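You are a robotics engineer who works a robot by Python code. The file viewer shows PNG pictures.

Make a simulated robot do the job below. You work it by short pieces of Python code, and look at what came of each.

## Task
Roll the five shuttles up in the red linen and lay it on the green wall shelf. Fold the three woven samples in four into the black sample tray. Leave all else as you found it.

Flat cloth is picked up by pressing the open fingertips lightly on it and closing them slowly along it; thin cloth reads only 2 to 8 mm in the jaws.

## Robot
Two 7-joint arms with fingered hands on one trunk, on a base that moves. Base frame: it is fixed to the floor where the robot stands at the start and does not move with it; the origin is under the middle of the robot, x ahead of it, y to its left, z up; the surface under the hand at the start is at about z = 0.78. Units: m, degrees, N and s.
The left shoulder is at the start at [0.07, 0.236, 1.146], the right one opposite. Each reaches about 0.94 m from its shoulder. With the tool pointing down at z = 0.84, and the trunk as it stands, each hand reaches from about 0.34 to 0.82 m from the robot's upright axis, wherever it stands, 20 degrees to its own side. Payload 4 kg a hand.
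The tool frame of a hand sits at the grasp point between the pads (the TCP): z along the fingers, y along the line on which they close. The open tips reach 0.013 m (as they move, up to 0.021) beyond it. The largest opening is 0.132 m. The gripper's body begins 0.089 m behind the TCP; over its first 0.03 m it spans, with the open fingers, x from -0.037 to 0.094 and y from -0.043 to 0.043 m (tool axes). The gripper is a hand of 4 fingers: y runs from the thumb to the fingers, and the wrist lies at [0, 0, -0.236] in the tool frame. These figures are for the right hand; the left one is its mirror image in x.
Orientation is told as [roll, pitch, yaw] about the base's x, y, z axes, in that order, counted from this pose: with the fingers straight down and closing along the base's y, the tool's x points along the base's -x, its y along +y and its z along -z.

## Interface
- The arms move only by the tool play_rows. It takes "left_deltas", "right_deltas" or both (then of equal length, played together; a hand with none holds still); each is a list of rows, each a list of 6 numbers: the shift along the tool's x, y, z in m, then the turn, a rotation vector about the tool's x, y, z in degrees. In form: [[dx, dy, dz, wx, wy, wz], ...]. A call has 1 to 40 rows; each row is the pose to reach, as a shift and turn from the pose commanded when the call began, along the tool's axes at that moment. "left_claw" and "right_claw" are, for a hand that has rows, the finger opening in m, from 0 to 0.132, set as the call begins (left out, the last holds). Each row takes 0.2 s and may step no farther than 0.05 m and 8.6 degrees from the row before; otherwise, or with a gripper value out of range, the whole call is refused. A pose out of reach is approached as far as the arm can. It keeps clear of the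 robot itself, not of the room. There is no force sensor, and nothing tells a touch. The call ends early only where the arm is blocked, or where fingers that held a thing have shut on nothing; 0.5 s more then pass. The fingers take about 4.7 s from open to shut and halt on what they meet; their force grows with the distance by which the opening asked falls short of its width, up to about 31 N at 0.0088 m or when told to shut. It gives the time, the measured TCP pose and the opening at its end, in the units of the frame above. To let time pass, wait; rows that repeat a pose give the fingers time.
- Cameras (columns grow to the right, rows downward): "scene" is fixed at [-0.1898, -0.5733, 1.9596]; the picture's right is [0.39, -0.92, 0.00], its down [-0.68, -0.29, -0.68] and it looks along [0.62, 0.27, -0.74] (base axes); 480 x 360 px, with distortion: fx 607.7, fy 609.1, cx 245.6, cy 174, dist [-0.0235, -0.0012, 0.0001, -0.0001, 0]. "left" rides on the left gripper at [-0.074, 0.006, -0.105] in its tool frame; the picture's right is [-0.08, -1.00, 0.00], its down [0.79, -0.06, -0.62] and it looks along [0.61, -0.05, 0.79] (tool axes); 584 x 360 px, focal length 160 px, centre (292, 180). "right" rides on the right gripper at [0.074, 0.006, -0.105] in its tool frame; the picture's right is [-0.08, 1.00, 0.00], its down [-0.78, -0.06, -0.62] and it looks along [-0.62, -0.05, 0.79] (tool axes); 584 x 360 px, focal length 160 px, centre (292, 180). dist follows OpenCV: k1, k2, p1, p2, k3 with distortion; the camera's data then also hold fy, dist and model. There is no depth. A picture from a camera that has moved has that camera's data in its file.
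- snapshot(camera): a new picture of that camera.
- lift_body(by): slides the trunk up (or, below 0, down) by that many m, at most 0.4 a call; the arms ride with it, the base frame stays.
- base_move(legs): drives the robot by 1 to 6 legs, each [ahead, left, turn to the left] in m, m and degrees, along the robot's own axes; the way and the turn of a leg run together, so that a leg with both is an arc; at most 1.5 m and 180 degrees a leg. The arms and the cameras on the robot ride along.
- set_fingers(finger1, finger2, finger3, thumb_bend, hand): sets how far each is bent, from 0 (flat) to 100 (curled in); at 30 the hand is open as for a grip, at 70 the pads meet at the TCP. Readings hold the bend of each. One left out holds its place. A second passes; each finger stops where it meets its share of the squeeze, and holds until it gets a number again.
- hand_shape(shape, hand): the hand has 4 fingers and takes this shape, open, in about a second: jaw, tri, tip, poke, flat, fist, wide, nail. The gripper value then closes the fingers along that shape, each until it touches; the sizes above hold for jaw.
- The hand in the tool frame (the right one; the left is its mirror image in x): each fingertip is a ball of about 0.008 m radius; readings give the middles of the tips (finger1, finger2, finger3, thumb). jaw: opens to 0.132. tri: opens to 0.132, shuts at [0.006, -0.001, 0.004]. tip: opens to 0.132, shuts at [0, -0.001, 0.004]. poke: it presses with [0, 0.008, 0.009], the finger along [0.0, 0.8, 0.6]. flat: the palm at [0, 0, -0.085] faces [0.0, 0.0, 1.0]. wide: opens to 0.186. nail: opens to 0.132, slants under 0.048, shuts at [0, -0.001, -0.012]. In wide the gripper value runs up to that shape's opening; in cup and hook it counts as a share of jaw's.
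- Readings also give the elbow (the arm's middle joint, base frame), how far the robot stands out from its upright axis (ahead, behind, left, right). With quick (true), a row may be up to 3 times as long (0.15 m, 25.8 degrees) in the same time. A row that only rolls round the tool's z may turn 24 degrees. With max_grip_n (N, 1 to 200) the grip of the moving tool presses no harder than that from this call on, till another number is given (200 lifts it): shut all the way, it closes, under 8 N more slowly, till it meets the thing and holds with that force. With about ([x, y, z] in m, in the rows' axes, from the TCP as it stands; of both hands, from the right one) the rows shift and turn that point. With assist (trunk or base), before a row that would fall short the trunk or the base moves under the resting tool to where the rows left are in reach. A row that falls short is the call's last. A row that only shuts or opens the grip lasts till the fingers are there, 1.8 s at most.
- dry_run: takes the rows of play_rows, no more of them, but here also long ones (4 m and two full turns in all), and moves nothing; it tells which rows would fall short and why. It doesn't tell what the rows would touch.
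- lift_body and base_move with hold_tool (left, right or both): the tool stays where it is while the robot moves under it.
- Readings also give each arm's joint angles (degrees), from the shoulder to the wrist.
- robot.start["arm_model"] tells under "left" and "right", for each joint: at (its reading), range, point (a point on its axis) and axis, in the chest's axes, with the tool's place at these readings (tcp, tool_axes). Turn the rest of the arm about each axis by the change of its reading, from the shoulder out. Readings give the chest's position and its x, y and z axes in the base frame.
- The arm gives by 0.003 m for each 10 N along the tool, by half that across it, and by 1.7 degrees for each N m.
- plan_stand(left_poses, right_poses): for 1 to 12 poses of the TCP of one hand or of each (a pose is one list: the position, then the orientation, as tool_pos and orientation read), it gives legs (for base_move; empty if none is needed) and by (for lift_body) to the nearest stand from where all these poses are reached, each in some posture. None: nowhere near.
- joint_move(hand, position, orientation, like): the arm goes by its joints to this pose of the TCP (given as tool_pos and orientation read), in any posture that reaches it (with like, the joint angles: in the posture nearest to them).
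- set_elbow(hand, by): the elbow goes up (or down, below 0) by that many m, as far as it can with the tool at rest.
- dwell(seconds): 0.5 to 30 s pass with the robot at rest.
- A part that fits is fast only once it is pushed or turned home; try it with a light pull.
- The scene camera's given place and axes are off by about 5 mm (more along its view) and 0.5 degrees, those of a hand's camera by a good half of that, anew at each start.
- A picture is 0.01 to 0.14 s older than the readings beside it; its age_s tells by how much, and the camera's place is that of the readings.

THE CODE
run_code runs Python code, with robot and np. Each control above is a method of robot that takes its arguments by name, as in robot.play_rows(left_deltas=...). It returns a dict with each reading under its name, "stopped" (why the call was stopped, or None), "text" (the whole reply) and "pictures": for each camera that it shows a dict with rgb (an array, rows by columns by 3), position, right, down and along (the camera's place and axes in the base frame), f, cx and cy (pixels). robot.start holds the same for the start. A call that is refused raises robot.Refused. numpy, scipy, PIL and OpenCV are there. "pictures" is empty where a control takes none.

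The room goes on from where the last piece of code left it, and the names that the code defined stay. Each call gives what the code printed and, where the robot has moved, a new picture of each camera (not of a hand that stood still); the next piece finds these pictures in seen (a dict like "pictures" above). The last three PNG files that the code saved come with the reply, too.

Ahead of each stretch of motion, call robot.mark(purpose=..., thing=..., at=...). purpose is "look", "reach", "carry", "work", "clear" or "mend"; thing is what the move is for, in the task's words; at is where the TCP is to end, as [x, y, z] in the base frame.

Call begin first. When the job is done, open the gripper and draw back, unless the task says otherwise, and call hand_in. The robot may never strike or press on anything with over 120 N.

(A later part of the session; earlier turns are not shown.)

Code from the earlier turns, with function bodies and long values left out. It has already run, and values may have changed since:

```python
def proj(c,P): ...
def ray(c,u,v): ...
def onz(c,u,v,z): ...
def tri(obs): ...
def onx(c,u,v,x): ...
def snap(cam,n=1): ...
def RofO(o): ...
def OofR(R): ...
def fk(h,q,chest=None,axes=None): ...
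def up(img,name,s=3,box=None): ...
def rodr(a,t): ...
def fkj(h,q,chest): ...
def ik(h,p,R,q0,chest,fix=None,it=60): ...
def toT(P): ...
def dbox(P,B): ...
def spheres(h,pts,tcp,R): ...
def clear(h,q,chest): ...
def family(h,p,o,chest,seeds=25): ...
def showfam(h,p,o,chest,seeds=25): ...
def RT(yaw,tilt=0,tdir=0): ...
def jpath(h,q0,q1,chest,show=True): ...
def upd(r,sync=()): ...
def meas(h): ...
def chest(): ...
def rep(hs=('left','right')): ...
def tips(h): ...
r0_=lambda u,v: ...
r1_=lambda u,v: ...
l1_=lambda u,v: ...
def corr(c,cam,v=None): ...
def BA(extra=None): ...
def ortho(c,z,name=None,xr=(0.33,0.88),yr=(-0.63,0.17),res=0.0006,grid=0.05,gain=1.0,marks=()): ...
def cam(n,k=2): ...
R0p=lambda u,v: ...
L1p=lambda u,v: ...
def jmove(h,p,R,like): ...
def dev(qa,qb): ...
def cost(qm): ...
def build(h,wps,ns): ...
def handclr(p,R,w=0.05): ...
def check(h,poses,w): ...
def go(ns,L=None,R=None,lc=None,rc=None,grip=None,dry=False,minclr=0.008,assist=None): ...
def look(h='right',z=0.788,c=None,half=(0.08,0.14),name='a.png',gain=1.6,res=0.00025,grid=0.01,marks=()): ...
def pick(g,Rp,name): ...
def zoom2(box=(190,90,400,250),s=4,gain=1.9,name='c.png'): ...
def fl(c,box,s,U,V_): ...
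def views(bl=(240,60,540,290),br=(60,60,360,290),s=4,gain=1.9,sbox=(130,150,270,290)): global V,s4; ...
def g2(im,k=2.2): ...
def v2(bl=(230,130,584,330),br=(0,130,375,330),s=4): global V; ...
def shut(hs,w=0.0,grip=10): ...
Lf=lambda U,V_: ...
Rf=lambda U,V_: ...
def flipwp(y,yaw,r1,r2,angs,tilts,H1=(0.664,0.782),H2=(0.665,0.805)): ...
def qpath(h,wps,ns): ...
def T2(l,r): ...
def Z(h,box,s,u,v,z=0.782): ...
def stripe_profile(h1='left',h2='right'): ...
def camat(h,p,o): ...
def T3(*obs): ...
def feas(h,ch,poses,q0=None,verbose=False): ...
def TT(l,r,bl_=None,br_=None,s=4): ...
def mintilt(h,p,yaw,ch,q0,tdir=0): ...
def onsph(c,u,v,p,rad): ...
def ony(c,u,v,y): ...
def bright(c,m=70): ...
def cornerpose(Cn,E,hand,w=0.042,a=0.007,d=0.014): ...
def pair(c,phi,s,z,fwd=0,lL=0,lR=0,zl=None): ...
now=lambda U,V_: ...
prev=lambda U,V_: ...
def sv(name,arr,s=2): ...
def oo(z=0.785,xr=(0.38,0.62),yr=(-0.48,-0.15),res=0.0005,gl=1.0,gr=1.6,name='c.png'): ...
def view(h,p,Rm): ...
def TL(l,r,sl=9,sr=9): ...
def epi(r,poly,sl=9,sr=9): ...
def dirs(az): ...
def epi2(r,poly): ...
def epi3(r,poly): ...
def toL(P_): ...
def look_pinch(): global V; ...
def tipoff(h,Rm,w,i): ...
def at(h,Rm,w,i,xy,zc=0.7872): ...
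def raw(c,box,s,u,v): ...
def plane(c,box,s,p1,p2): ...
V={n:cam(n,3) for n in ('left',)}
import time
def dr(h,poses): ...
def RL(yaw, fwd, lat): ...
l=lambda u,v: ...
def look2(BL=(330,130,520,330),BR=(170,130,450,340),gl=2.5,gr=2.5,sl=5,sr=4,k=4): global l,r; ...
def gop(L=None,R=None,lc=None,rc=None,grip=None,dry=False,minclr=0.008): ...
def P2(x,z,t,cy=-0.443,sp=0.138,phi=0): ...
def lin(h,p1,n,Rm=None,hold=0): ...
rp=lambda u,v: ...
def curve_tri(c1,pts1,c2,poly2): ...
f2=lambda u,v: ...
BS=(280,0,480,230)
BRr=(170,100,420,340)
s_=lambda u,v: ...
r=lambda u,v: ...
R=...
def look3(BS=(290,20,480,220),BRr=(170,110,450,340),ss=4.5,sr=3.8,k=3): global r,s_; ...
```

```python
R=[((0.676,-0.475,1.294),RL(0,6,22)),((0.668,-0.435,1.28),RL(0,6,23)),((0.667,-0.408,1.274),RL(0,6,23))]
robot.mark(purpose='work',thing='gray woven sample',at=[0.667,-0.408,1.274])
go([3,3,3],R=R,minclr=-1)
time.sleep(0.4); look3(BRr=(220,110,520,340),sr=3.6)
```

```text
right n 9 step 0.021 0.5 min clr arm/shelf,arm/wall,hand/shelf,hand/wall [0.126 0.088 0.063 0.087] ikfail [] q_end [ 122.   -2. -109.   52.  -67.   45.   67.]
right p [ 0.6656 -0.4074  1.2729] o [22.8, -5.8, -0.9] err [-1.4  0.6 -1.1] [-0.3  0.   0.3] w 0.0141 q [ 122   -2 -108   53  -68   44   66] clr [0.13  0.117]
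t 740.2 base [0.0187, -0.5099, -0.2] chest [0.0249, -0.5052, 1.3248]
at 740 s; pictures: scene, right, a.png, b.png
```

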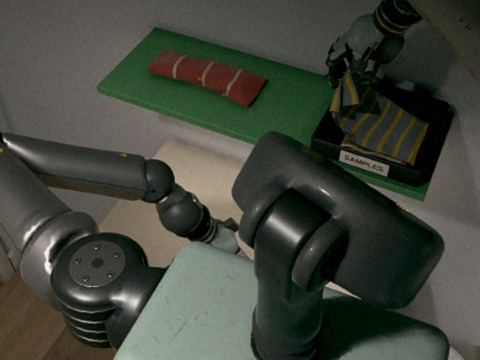

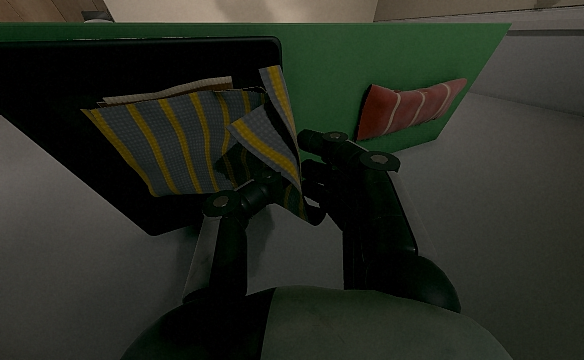

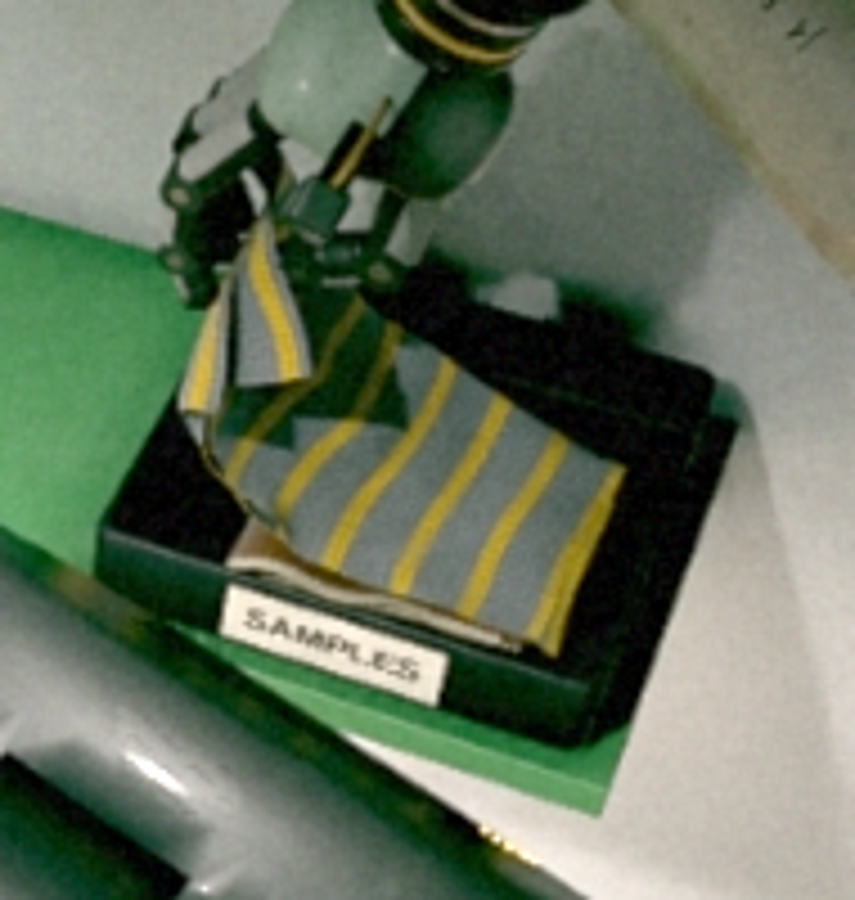

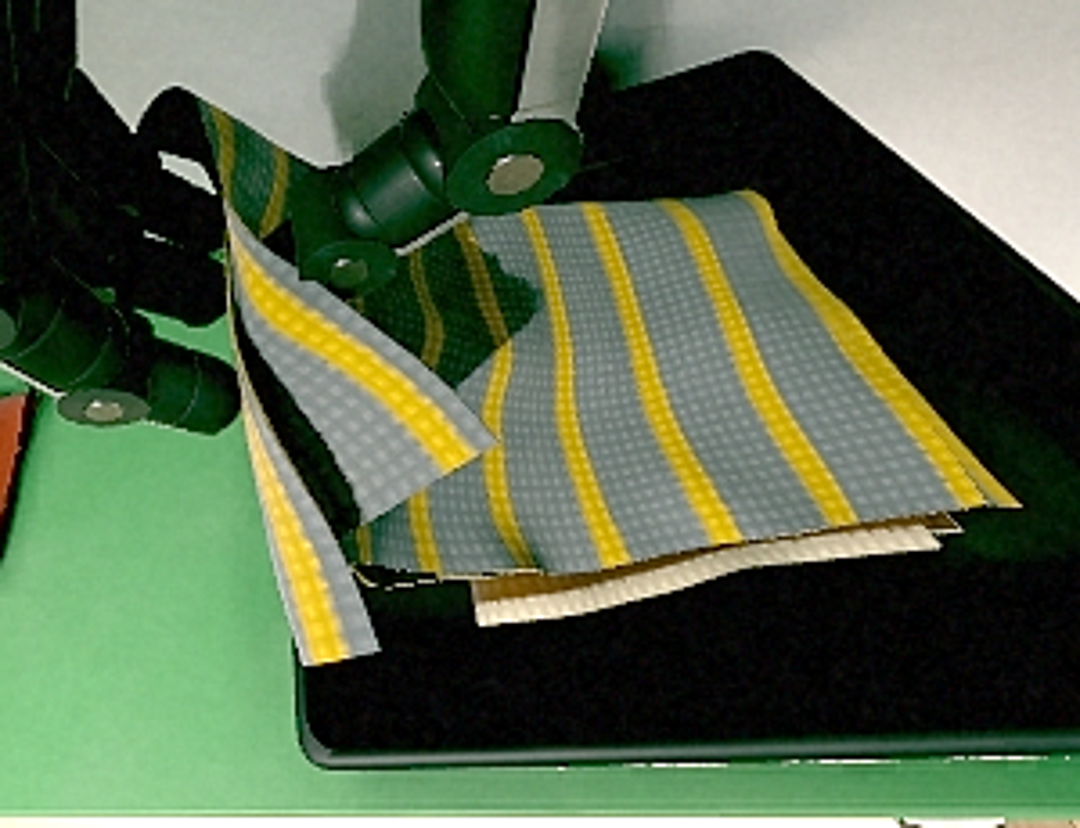

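```python
print('near',T3(s_(556,656),r(1020,506)),'far',T3(s_(627,467),r(755,192)))
for a,b in [((468,617),(845,523)),((400,593),(725,542)),((330,568),(615,566)),((282,520),(525,565)),((230,483),(428,572))]: print(T3(s_(*a),r(*b)))
for a,b in [((563,435),(675,200)),((505,398),(593,203)),((450,360),(530,210))]: print('far',T3(s_(*a),r(*b)))
print('held',T3(s_(310,378),r(497,443)),T3(s_(212,412),r(380,650)))
```

```text
near (array([ 0.6248, -0.5608,  1.1528]), array([0.0002, 0.0002])) far (array([ 0.7339, -0.5636,  1.1637]), array([0.0011, 0.0011]))
(array([ 0.6259, -0.523 ,  1.1587]), array([0.0002, 0.0002]))
(array([ 0.6254, -0.4944,  1.1615]), array([0.0004, 0.0004]))
(array([ 0.6228, -0.4652,  1.1665]), array([0.0009, 0.0009]))
(array([ 0.6223, -0.4425,  1.1852]), array([0.0012, 0.0012]))
(array([ 0.6218, -0.4191,  1.197 ]), array([0.0013, 0.0013]))
far (array([ 0.7315, -0.5348,  1.1744]), array([0.0002, 0.0002]))
far (array([ 0.7328, -0.5073,  1.1847]), array([0., 0.]))
far (array([ 0.7196, -0.4822,  1.2072]), array([0.0005, 0.0005]))
held (array([ 0.6231, -0.4437,  1.2615]), array([0.002, 0.002])) (array([ 0.5991, -0.4139,  1.251 ]), array([0.0033, 0.0033]))
at 740 s; pictures: none, as the robot has not moved
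```

```python
R=[((0.672,-0.43,1.252),RL(0,6,24)),((0.678,-0.468,1.226),RL(0,5,22)),((0.683,-0.505,1.202),RL(0,5,17)),((0.685,-0.533,1.187),RL(0,5,12))]
robot.mark(purpose='work',thing='gray woven sample',at=[0.685,-0.533,1.187])
go([3,3,3,3],R=R,minclr=-1)
look3(BRr=(110,110,430,330),sr=3.4)
ortho(dict(V['right'],rgb=g2(V['right']['rgb'],2.5)),1.166,'c.png',xr=(0.57,0.80),yr=(-0.61,-0.37),res=0.0004);
```

```text
right n 12 step 0.016 2.0 min clr arm/shelf,arm/wall,hand/shelf,hand/wall [0.045 0.088 0.    0.089] ikfail [] q_end [ 119.    7. -116.   62.  -70.   38.   59.]
right p [ 0.6835 -0.5323  1.1858] o [11.8, -5.0, -0.4] err [-1.5  0.7 -1.2] [-0.2 -0.   0.1] w 0.0141 q [ 119    7 -116   63  -69   38   60] clr [0.048 0.093]
t 743.1 base [0.0187, -0.5099, -0.2] chest [0.0249, -0.5053, 1.3246]
at 743 s; pictures: scene, right, a.png, b.png, c.png
```

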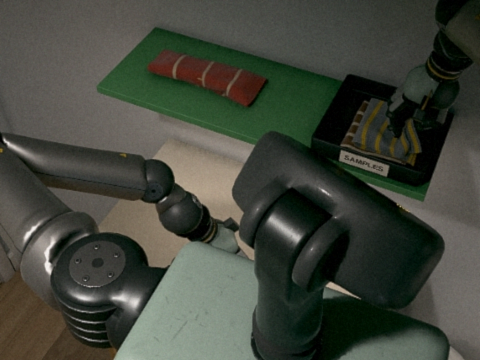

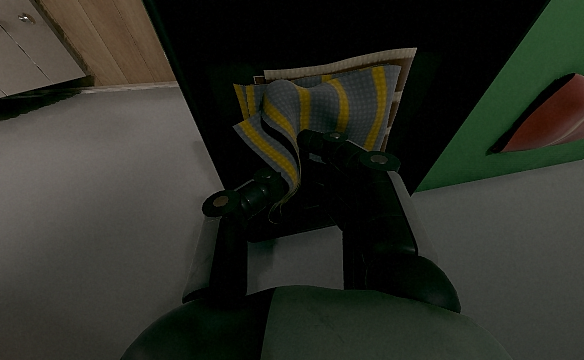

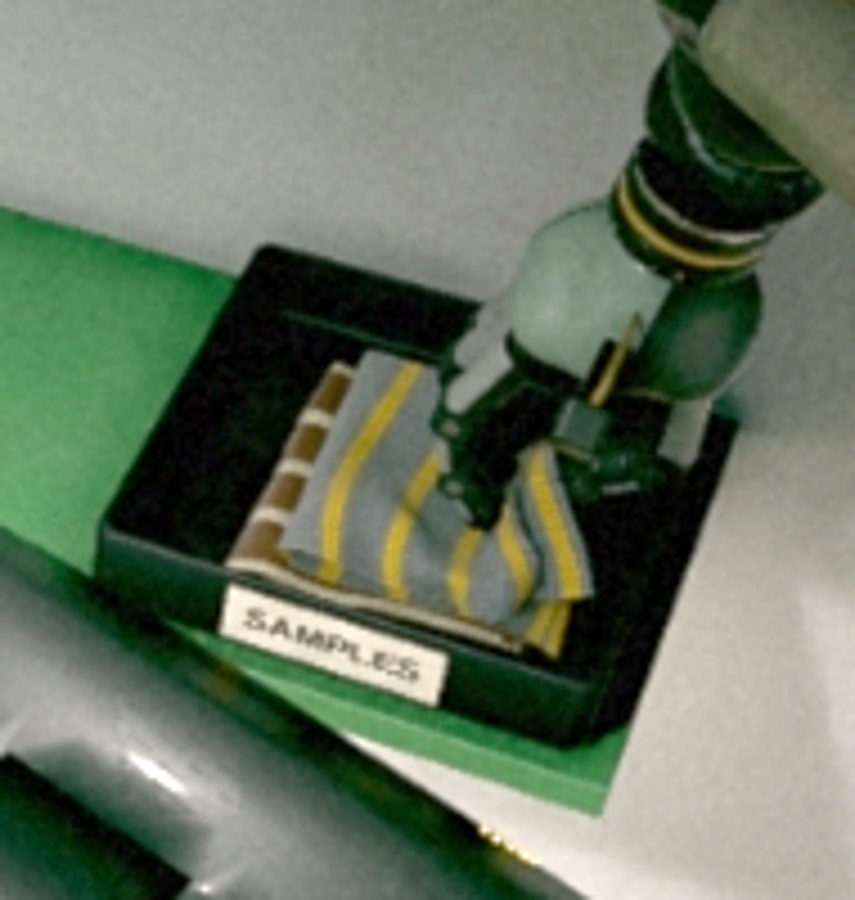

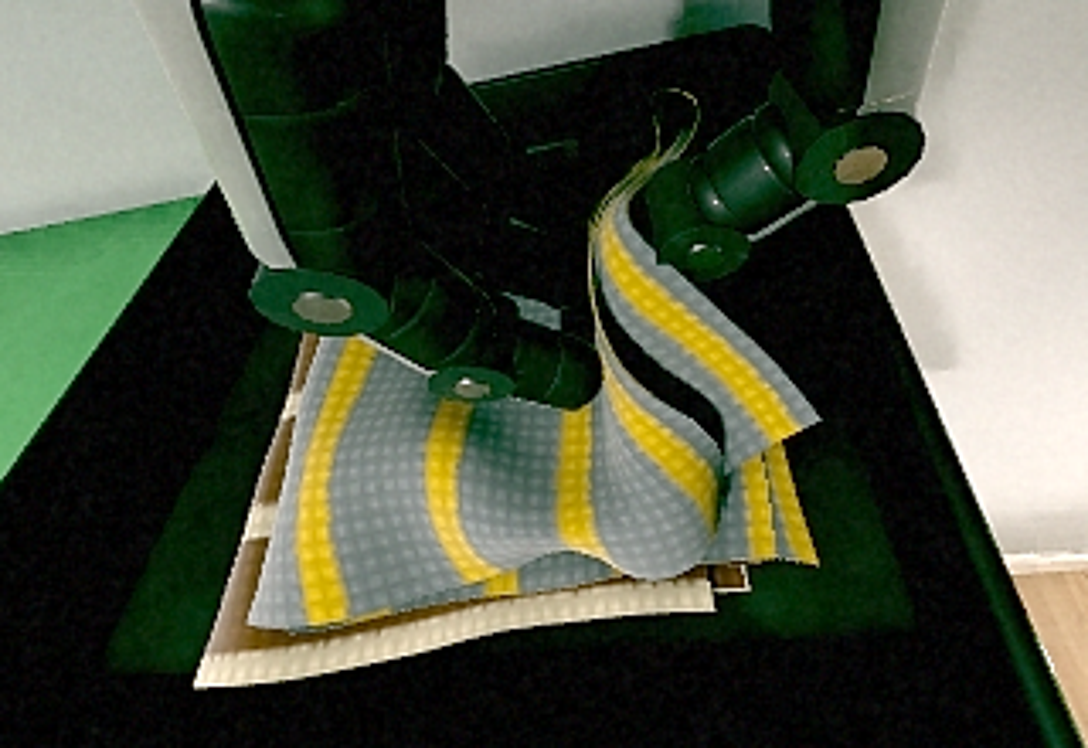

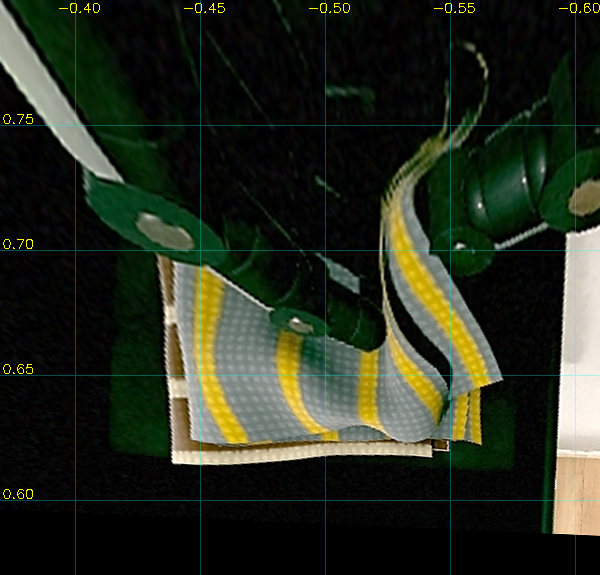

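```python
robot.mark(purpose='mend',thing='gray woven sample',at=[0.685,-0.535,1.208])
go([3],R=[((0.685,-0.535,1.21),RL(0,5,14))],minclr=-1)
look3(BRr=(110,110,430,330),sr=3.4)
```

```text
right n 3 step 0.011 1.0 min clr arm/shelf,arm/wall,hand/shelf,hand/wall [0.051 0.088 0.    0.089] ikfail [] q_end [ 121.    8. -116.   61.  -70.   42.   58.]
right p [ 0.6834 -0.5341  1.2091] o [13.9, -4.9, -0.5] err [-1.6  0.9 -0.9] [-0.1  0.1  0.1] w 0.0141 q [ 121    8 -116   62  -70   40   58] clr [0.071 0.093]
t 744.3 base [0.0187, -0.5099, -0.2] chest [0.025, -0.5055, 1.3246]
at 744 s; pictures: scene, right, a.png, b.png
```

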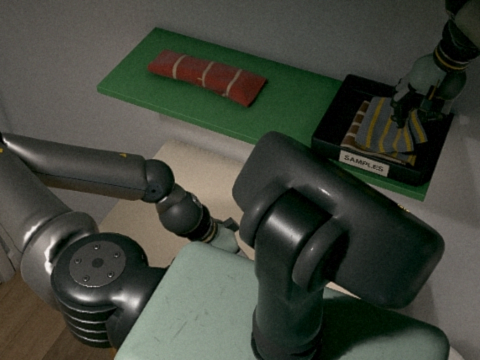

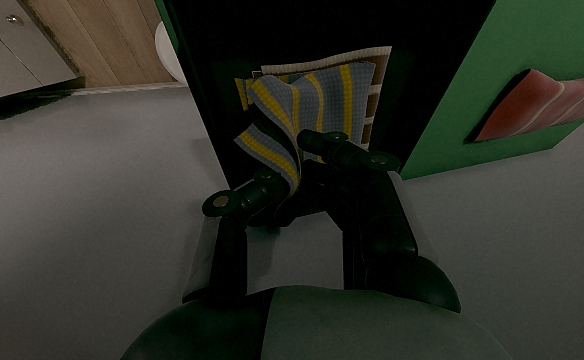

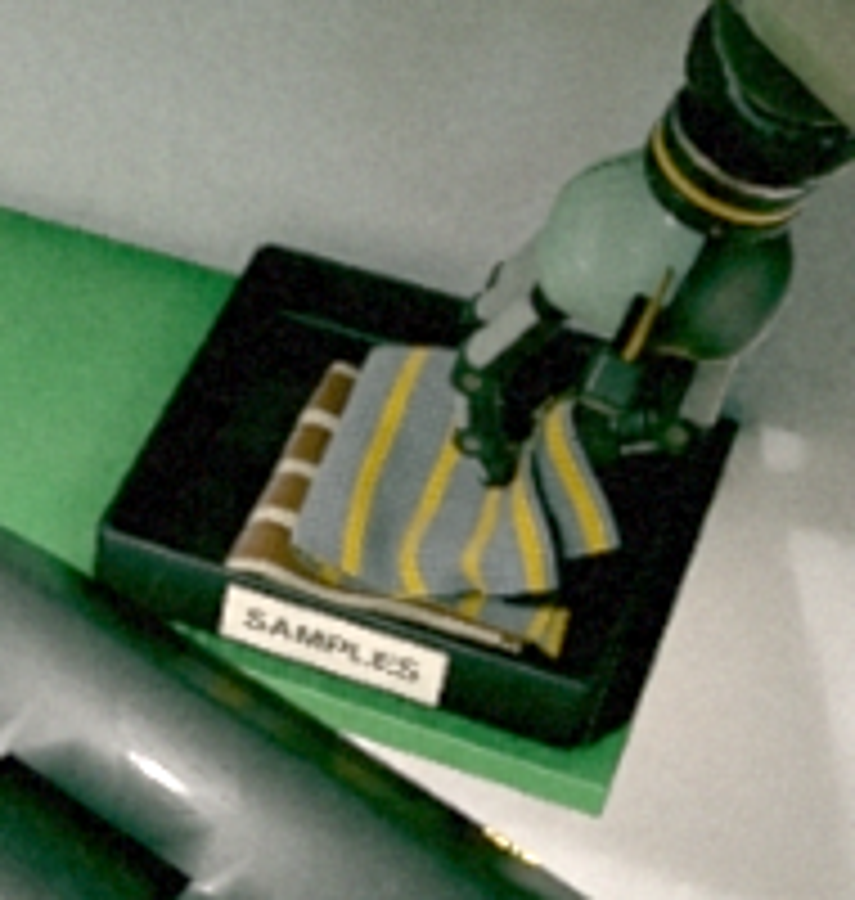

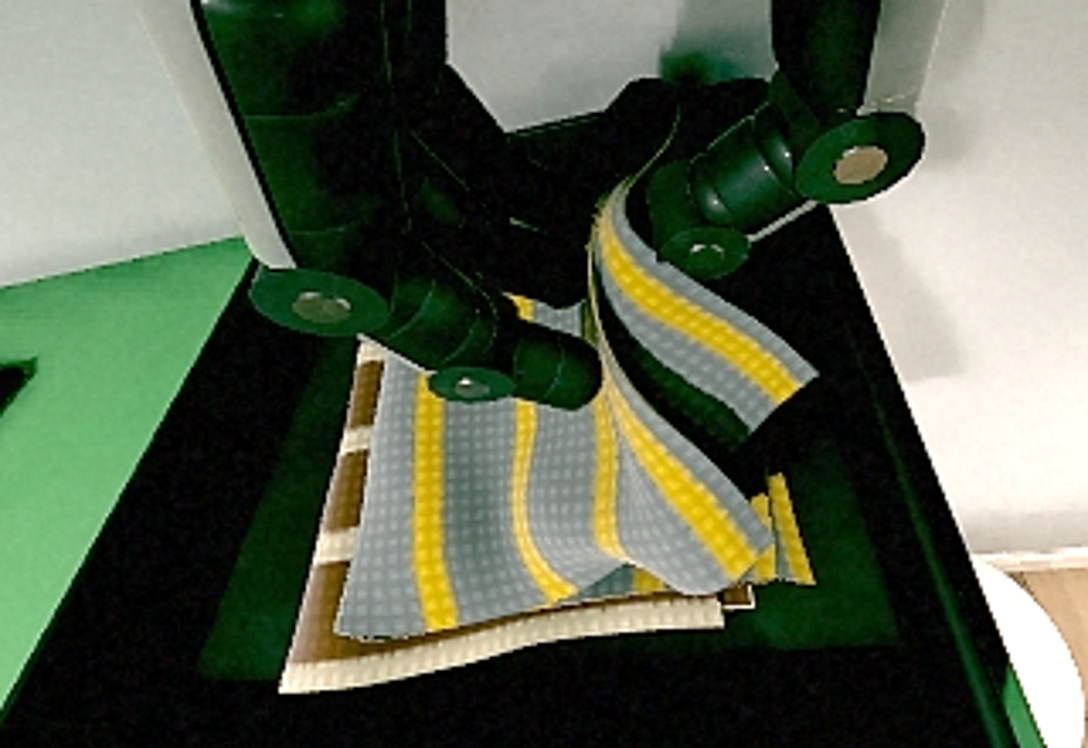

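```python
robot.mark(purpose='work',thing='gray woven sample',at=[0.685,-0.53,1.19])
go([3],R=[((0.685,-0.529,1.191),RL(0,5,20))],minclr=-1)
robot.mark(purpose='clear',thing='gray woven sample',at=[0.675,-0.53,1.26])
R=[((0.685,-0.531,1.194),RL(0,5,17)),((0.685,-0.535,1.204),RL(0,5,11)),((0.675,-0.53,1.26),RL(0,7,10))]
go([3,5,3],R=R,rc=0.052,minclr=-1)
look3(BRr=(130,120,440,350),sr=3.4)
ortho(dict(V['right'],rgb=g2(V['right']['rgb'],2.5)),1.168,'c.png',xr=(0.57,0.80),yr=(-0.61,-0.37),res=0.0004);
```

```text
right n 3 step 0.010 2.9 min clr arm/shelf,arm/wall,hand/shelf,hand/wall [0.045 0.088 0.    0.089] ikfail [] q_end [ 117.   13. -111.   66.  -65.   37.   61.]
right p [ 0.6837 -0.5284  1.1907] o [20.0, -4.8, -0.7] err [-1.3  0.6 -0.3] [-0.   0.1  0.2] w 0.0141 q [ 117   14 -111   66  -65   37   61] clr [0.05  0.092]
t 745.5 base [0.0187, -0.5099, -0.2] chest [0.0249, -0.5059, 1.3246]
  right n 11 step 0.027 1.4 min clr arm/shelf,arm/wall,hand/shelf,hand/wall [0.046 0.088 0.    0.088] ikfail [] q_end [ 126.    3. -118.   58.  -75.   45.   56.]
right p [ 0.6734 -0.529   1.2594] o [9.9, -6.9, -0.2] err [-1.6  1.  -0.6] [-0.1  0.1  0.4] w 0.0507 q [ 128    3 -121   61  -70   47   60] clr [0.122 0.106]
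t 748.2 base [0.0186, -0.5099, -0.2] chest [0.0247, -0.5055, 1.3259]
at 748 s; pictures: scene, right, a.png, b.png, c.png
```

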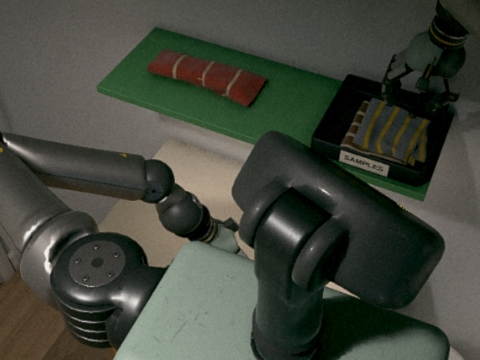

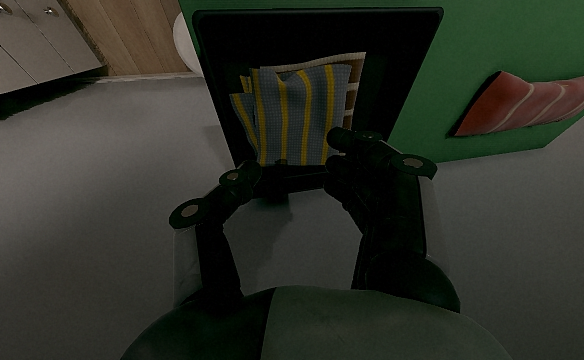

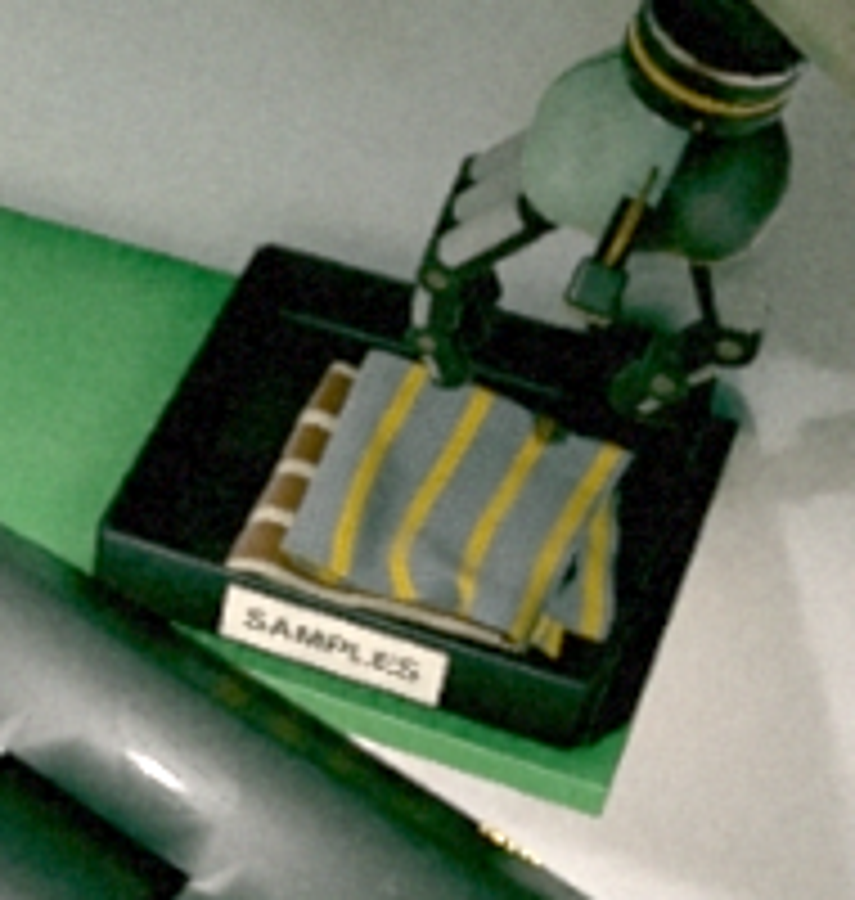

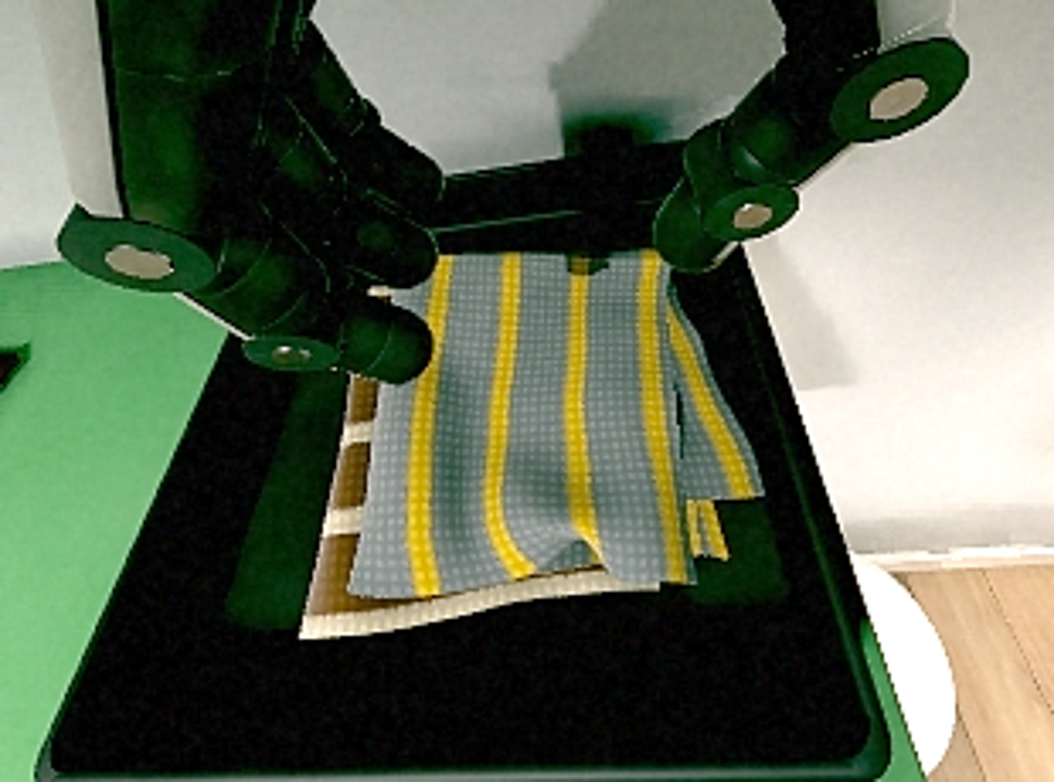

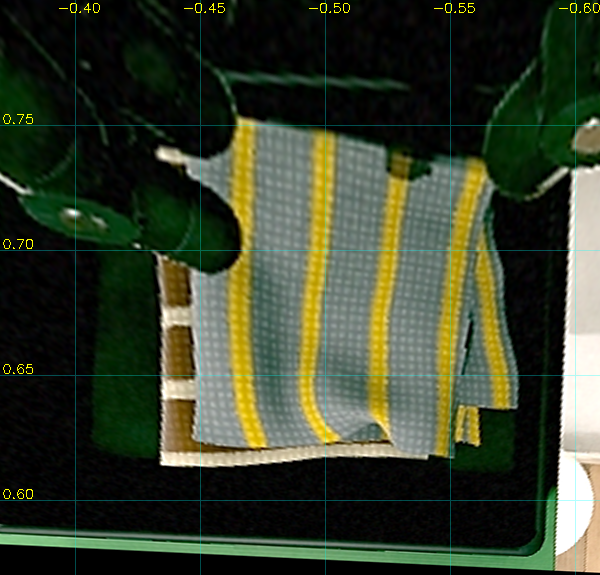

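```python
R=[((0.60,-0.535,1.265),RL(0,12,8)),((0.52,-0.55,1.21),RL(0,16,5)),((0.505,-0.565,1.07),RL(0,24,2)),((0.53,-0.58,0.94),RT(0,30,0)),((0.575,-0.59,0.875),RT(0,30,0))]
L=[None,((0.465,-0.30,0.915),RT(143,28,-37)),((0.50,-0.32,0.905),RT(158,29,-22)),((0.55,-0.345,0.89),RT(173,30,-7)),((0.595,-0.36,0.875),RT(180,30,0))]
ns=[2,3,4,4,3]
if go(ns,L=L,R=R,dry=True):
    robot.mark(purpose='reach',thing='blue woven sample',at=[0.575,-0.59,0.875])
    go(ns,L=L,R=R,lc=0.04,rc=0.04)
    look2(BL=(200,130,520,330),sl=3.5,BR=(100,130,400,330),sr=3.6,k=3,gl=1.0,gr=1.2)
    oo(0.783,(0.55,0.82),(-0.63,-0.33),0.0005,1.0,1.2)
```

```text
left n 16 step 0.021 4.0 min clr arm/shelf,arm/wall,hand/shelf,hand/wall [0.05  0.222 0.144 0.183] ikfail [] q_end [  82.   35. -111.  105.  -53.  -41.   63.]
  right n 16 step 0.046 3.2 min clr arm/shelf,arm/wall,hand/shelf,hand/wall [0.057 0.134 0.022 0.127] ikfail [] q_end [  97.   14. -132.  106.  -48.  -34.   88.]
  left n 16 step 0.021 4.0 min clr arm/shelf,arm/wall,hand/shelf,hand/wall [0.05  0.222 0.144 0.183] ikfail [] q_end [  82.   35. -111.  105.  -53.  -41.   63.]
  right n 16 step 0.046 3.2 min clr arm/shelf,arm/wall,hand/shelf,hand/wall [0.057 0.134 0.022 0.127] ikfail [] q_end [  97.   14. -132.  106.  -48.  -34.   88.]
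left p [ 0.5956 -0.3609  0.8745] o [0.3, 30.0, 179.8] err [ 0.6 -0.9 -0.5] [-0.3  0.  -0.3] w 0.0393 q [  82   35 -111  106  -52  -41   62] clr [0.052 0.223]
right p [ 0.5745 -0.5903  0.8739] o [-0.1, -30.0, 0.2] err [-0.5 -0.3 -1.1] [-0.1 -0.   0.1] w 0.0405 q [  93   17 -126  106  -52  -37   84] clr [0.065 0.235]
t 752.4 base [0.0187, -0.5099, -0.2] chest [0.0256, -0.5068, 1.3251]
at 752 s; pictures: scene, right, left, a.png, b.png, c.png
```

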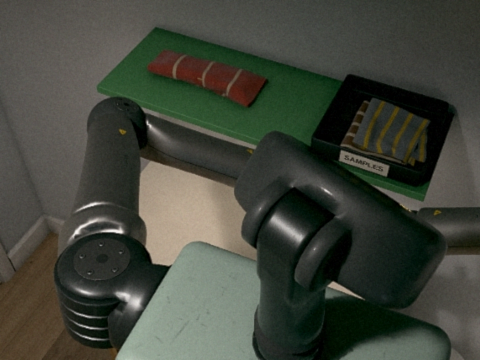

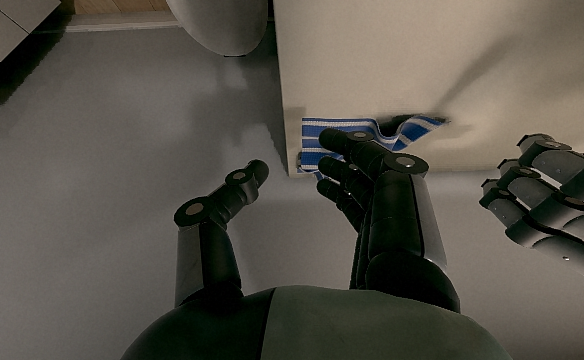

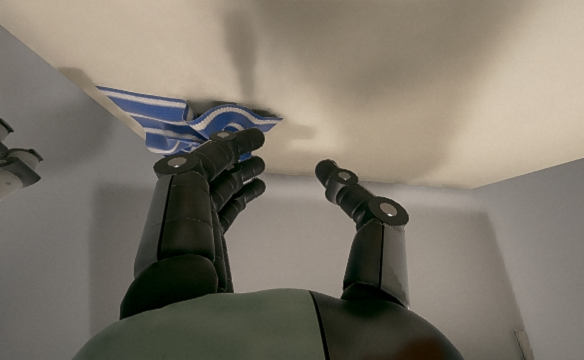

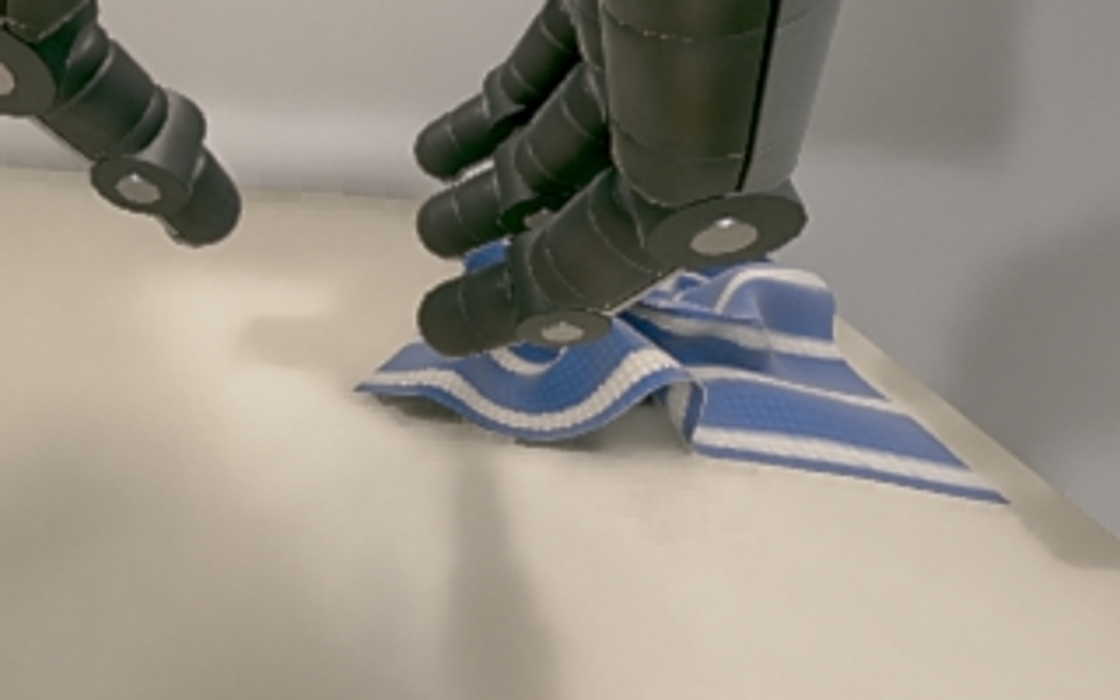

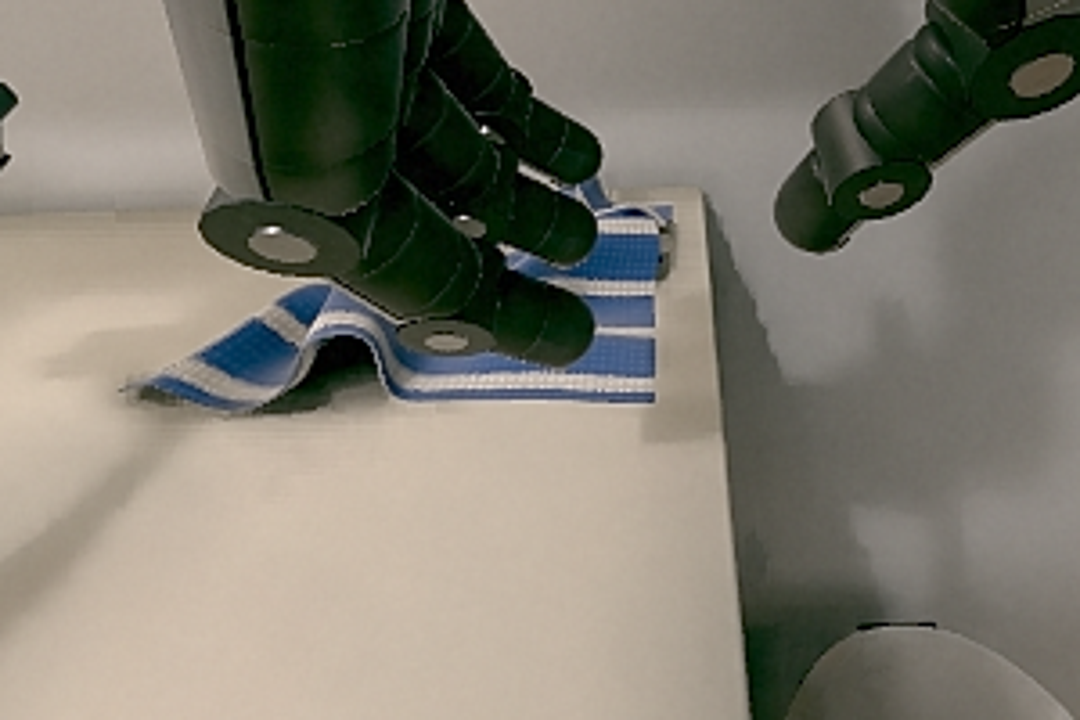

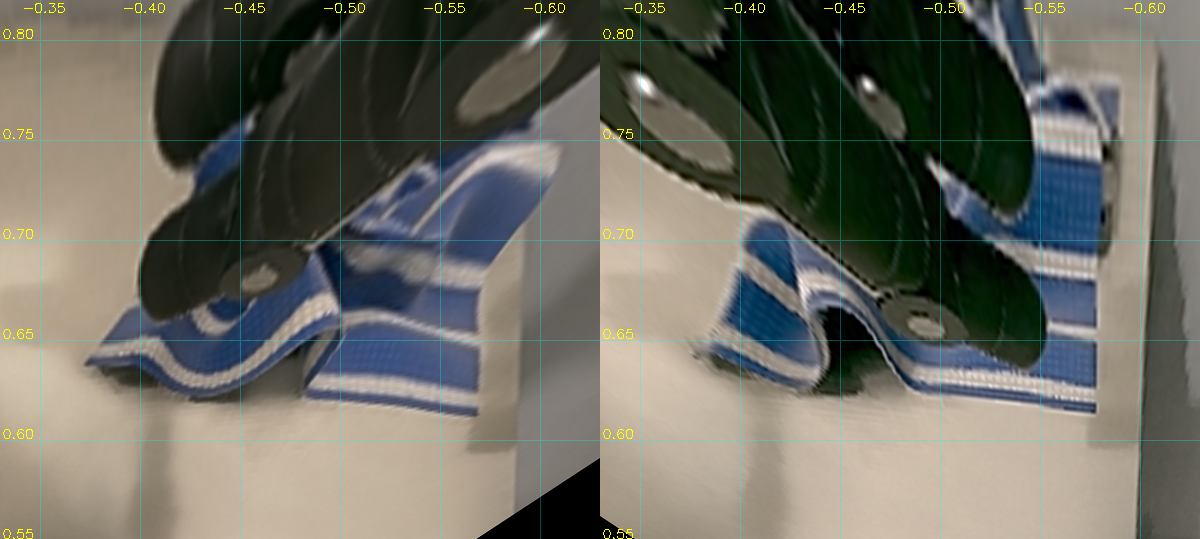

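```python
w=0.04; zc=0.7868
def PL(xy,t,z=zc,yaw=180): Rm=RT(yaw,t,0); return (at('left',Rm,w,0,xy,z),Rm)
def PR(xy,t,z=zc,yaw=0): Rm=RT(yaw,t,0); return (at('right',Rm,w,0,xy,z),Rm)
L=[PL((0.645,-0.39),30,0.815),PL((0.649,-0.391),30),None,PL((0.585,-0.365),25),PL((0.515,-0.342),18),PL((0.452,-0.332),12)]
R=[PR((0.622,-0.564),30,0.815),PR((0.628,-0.564),30),None,PR((0.573,-0.556),25),PR((0.51,-0.547),18),PR((0.452,-0.543),12)]
ns=[3,3,1,4,4,5]
if go(ns,L=L,R=R,dry=True):
    robot.mark(purpose='work',thing='blue woven sample',at=[float(v) for v in R[-1][0].round(3)])
    go(ns,L=L,R=R)
    look2(BL=(200,130,560,330),sl=3.1,BR=(30,130,390,330),sr=3.1,k=3,gl=1.0,gr=1.4)
    oo(0.783,(0.38,0.68),(-0.60,-0.28),0.0005,1.0,1.4)
```

```text
left n 20 step 0.037 1.9 min clr arm/shelf,arm/wall,hand/shelf,hand/wall [-0.002  0.151  0.163  0.112] ikfail [] q_end [  76.   43. -116.  110.  -54.  -31.   61.]
  right n 20 step 0.036 1.9 min clr arm/shelf,arm/wall,hand/shelf,hand/wall [0.008 0.163 0.163 0.124] ikfail [] q_end [  84.   14. -125.  102.  -54.  -25.   86.]
at 752 s; pictures: scene
```

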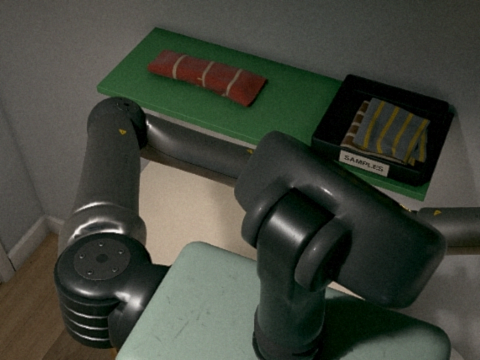

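```python
L=[PL((0.638,-0.39),38,0.815),PL((0.649,-0.391),39),None,PL((0.585,-0.365),31),PL((0.515,-0.342),21),PL((0.452,-0.332),12)]
R=[PR((0.618,-0.564),35,0.815),PR((0.628,-0.564),36),None,PR((0.573,-0.556),29),PR((0.51,-0.547),20),PR((0.452,-0.543),12)]
if go(ns,L=L,R=R,dry=True,minclr=0.015):
    robot.mark(purpose='work',thing='blue woven sample',at=[float(v) for v in R[-1][0].round(3)])
    go(ns,L=L,R=R)
    look2(BL=(200,130,560,330),sl=3.1,BR=(30,130,390,330),sr=3.1,k=3,gl=1.0,gr=1.4)
    oo(0.783,(0.38,0.68),(-0.60,-0.28),0.0005,1.0,1.4)
```

```text
left n 20 step 0.032 3.7 min clr arm/shelf,arm/wall,hand/shelf,hand/wall [0.036 0.165 0.163 0.115] ikfail [] q_end [  77.   42. -117.  110.  -53.  -31.   61.]
  right n 20 step 0.033 2.4 min clr arm/shelf,arm/wall,hand/shelf,hand/wall [0.029 0.173 0.163 0.127] ikfail [] q_end [  84.   14. -125.  102.  -54.  -25.   86.]
  left n 20 step 0.032 3.7 min clr arm/shelf,arm/wall,hand/shelf,hand/wall [0.036 0.165 0.163 0.115] ikfail [] q_end [  77.   42. -117.  110.  -53.  -31.   61.]
  right n 20 step 0.033 2.4 min clr arm/shelf,arm/wall,hand/shelf,hand/wall [0.029 0.173 0.163 0.127] ikfail [] q_end [  84.   14. -125.  102.  -54.  -25.   86.]
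left p [ 0.4755 -0.3052  0.799 ] o [0.9, 12.4, -179.5] err [ 2.  -1.2  2.5] [-0.9 -0.4  0.3] w 0.0394 q [  77   43 -117  110  -52  -31   61] clr [0.097 0.32 ]
right p [ 0.4747 -0.57    0.7999] o [0.6, -12.1, -0.1] err [1.2 1.  3.4] [ 0.6 -0.1  0. ] w 0.041 q [  79   18 -118  102  -59  -29   82] clr [0.083 0.31 ]
t 756.9 base [0.0187, -0.5099, -0.2] chest [0.0243, -0.5065, 1.3248]
at 757 s; pictures: scene, right, left, a.png, b.png, c.png
```

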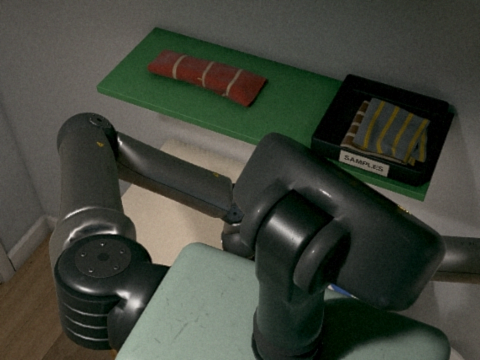

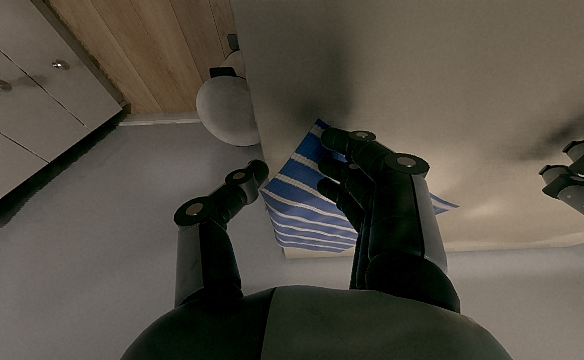

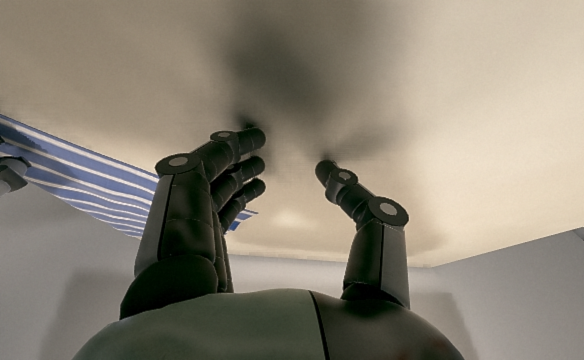

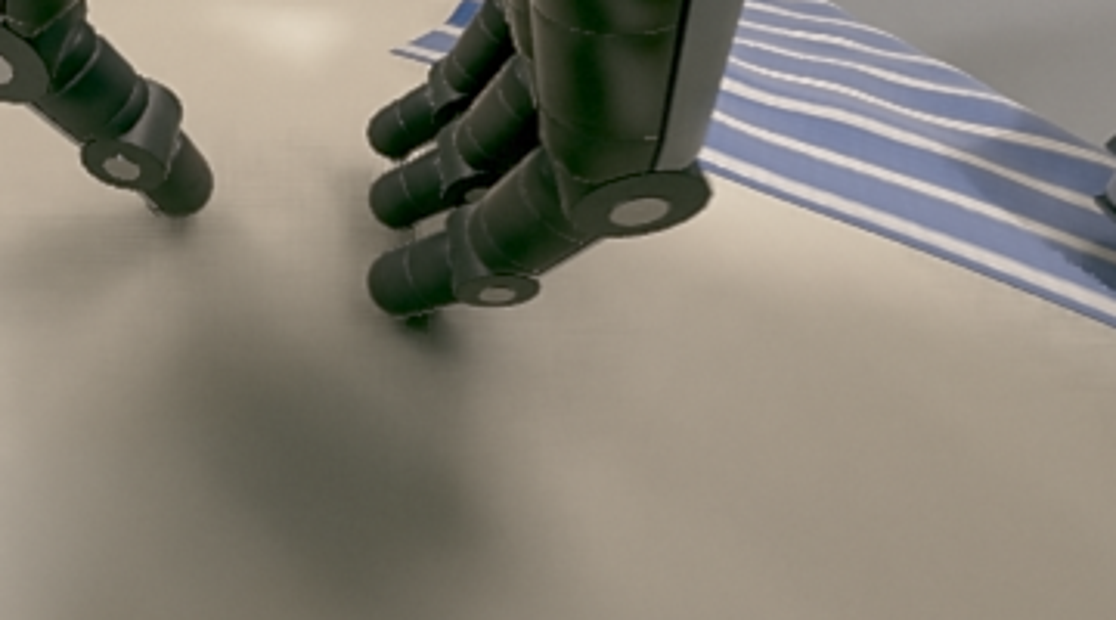

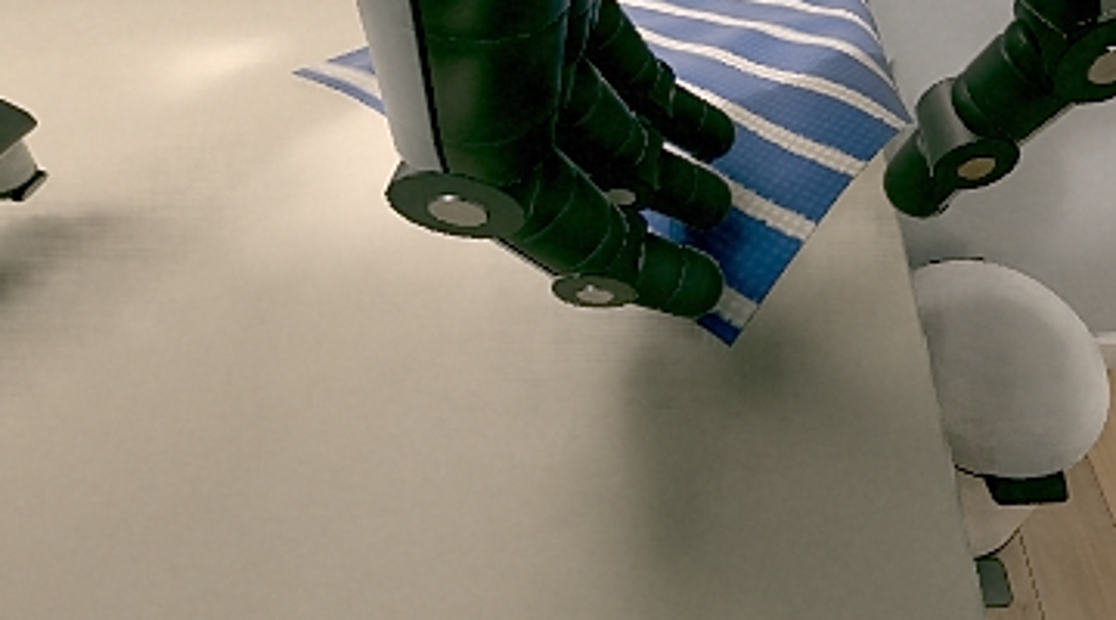

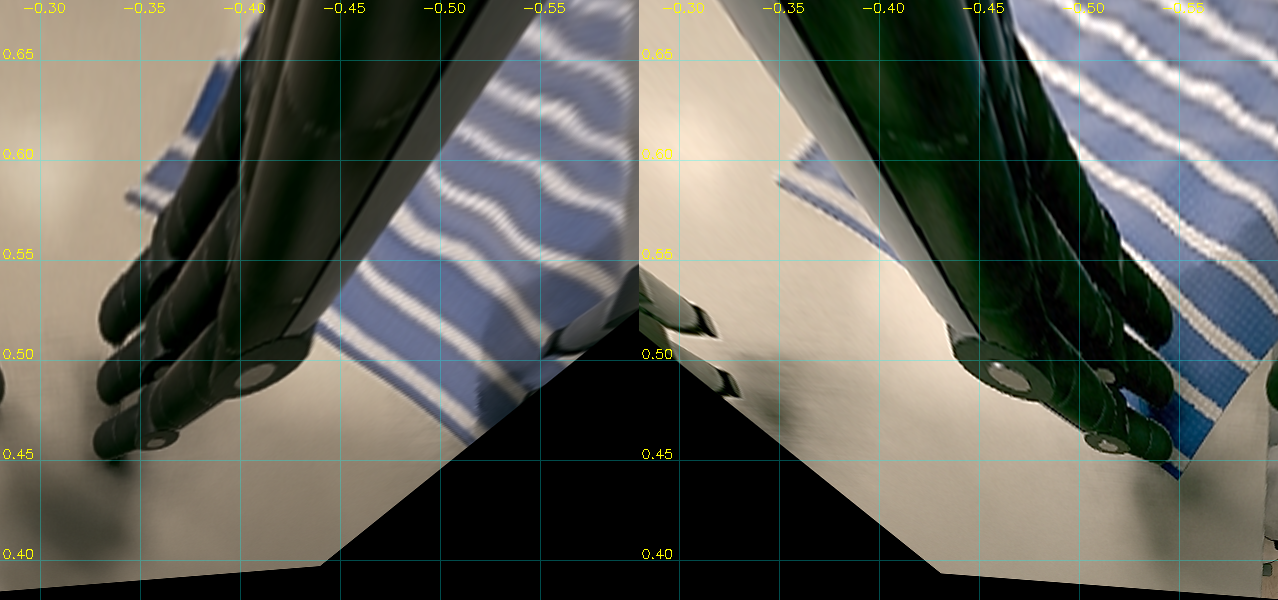

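```python
print(T3(l(390,51),r(292,72)))
piv=np.array([0.452,-0.543]); p0_=np.array([0.586,-0.370]); rad=np.linalg.norm(p0_-piv); a0_=np.arctan2(*(p0_-piv)); print(rad,np.degrees(a0_))
arc=lambda f,dr_=0: piv+(rad+dr_)*np.array([np.sin(a0_*(1-f)),np.cos(a0_*(1-f))])
zc2=0.786
L=[PL((0.465,-0.336),15,0.81),PL((0.54,-0.358),23,0.82),PL((0.583,-0.369),27,0.803),PL(p0_,27,zc2),None,PL(arc(0.33,-0.002),22,zc2),PL(arc(0.66,-0.003),17,zc2),PL(arc(1,-0.004),12,zc2)]
ns=[2,3,2,2,1,4,3,4]
if go(ns,L=L,dry=True,minclr=0.015):
    robot.mark(purpose='mend',thing='blue woven sample',at=[float(v) for v in L[-1][0].round(3)])
    go(ns,L=L)
    look2(BL=(200,100,560,330),sl=3.1,BR=(30,100,390,330),sr=3.1,k=3,gl=1.0,gr=1.4)
    oo(0.783,(0.38,0.72),(-0.61,-0.28),0.0005,1.0,1.4)
```

```text
(array([ 0.5922, -0.3438,  0.7796]), array([0.0015, 0.0015]))
0.21882641522448792 37.76016260337795
  left n 21 step 0.030 2.9 min clr arm/shelf,arm/wall,hand/shelf,hand/wall [0.04  0.209 0.196 0.174] ikfail [] q_end [  77.   43. -117.  110.  -53.  -31.   61.]
  left n 21 step 0.030 2.9 min clr arm/shelf,arm/wall,hand/shelf,hand/wall [0.04  0.209 0.196 0.174] ikfail [] q_end [  77.   43. -117.  110.  -53.  -31.   61.]
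left p [ 0.4761 -0.3015  0.7992] o [0.8, 12.4, -179.5] err [ 2.6 -1.3  3.5] [-0.8 -0.4  0.3] w 0.0388 q [  77   44 -116  110  -52  -31   60] clr [0.097 0.319]
t 761.8 base [0.0187, -0.5099, -0.2] chest [0.0241, -0.5063, 1.3249]
at 762 s; pictures: scene, left, a.png, b.png, c.png
```

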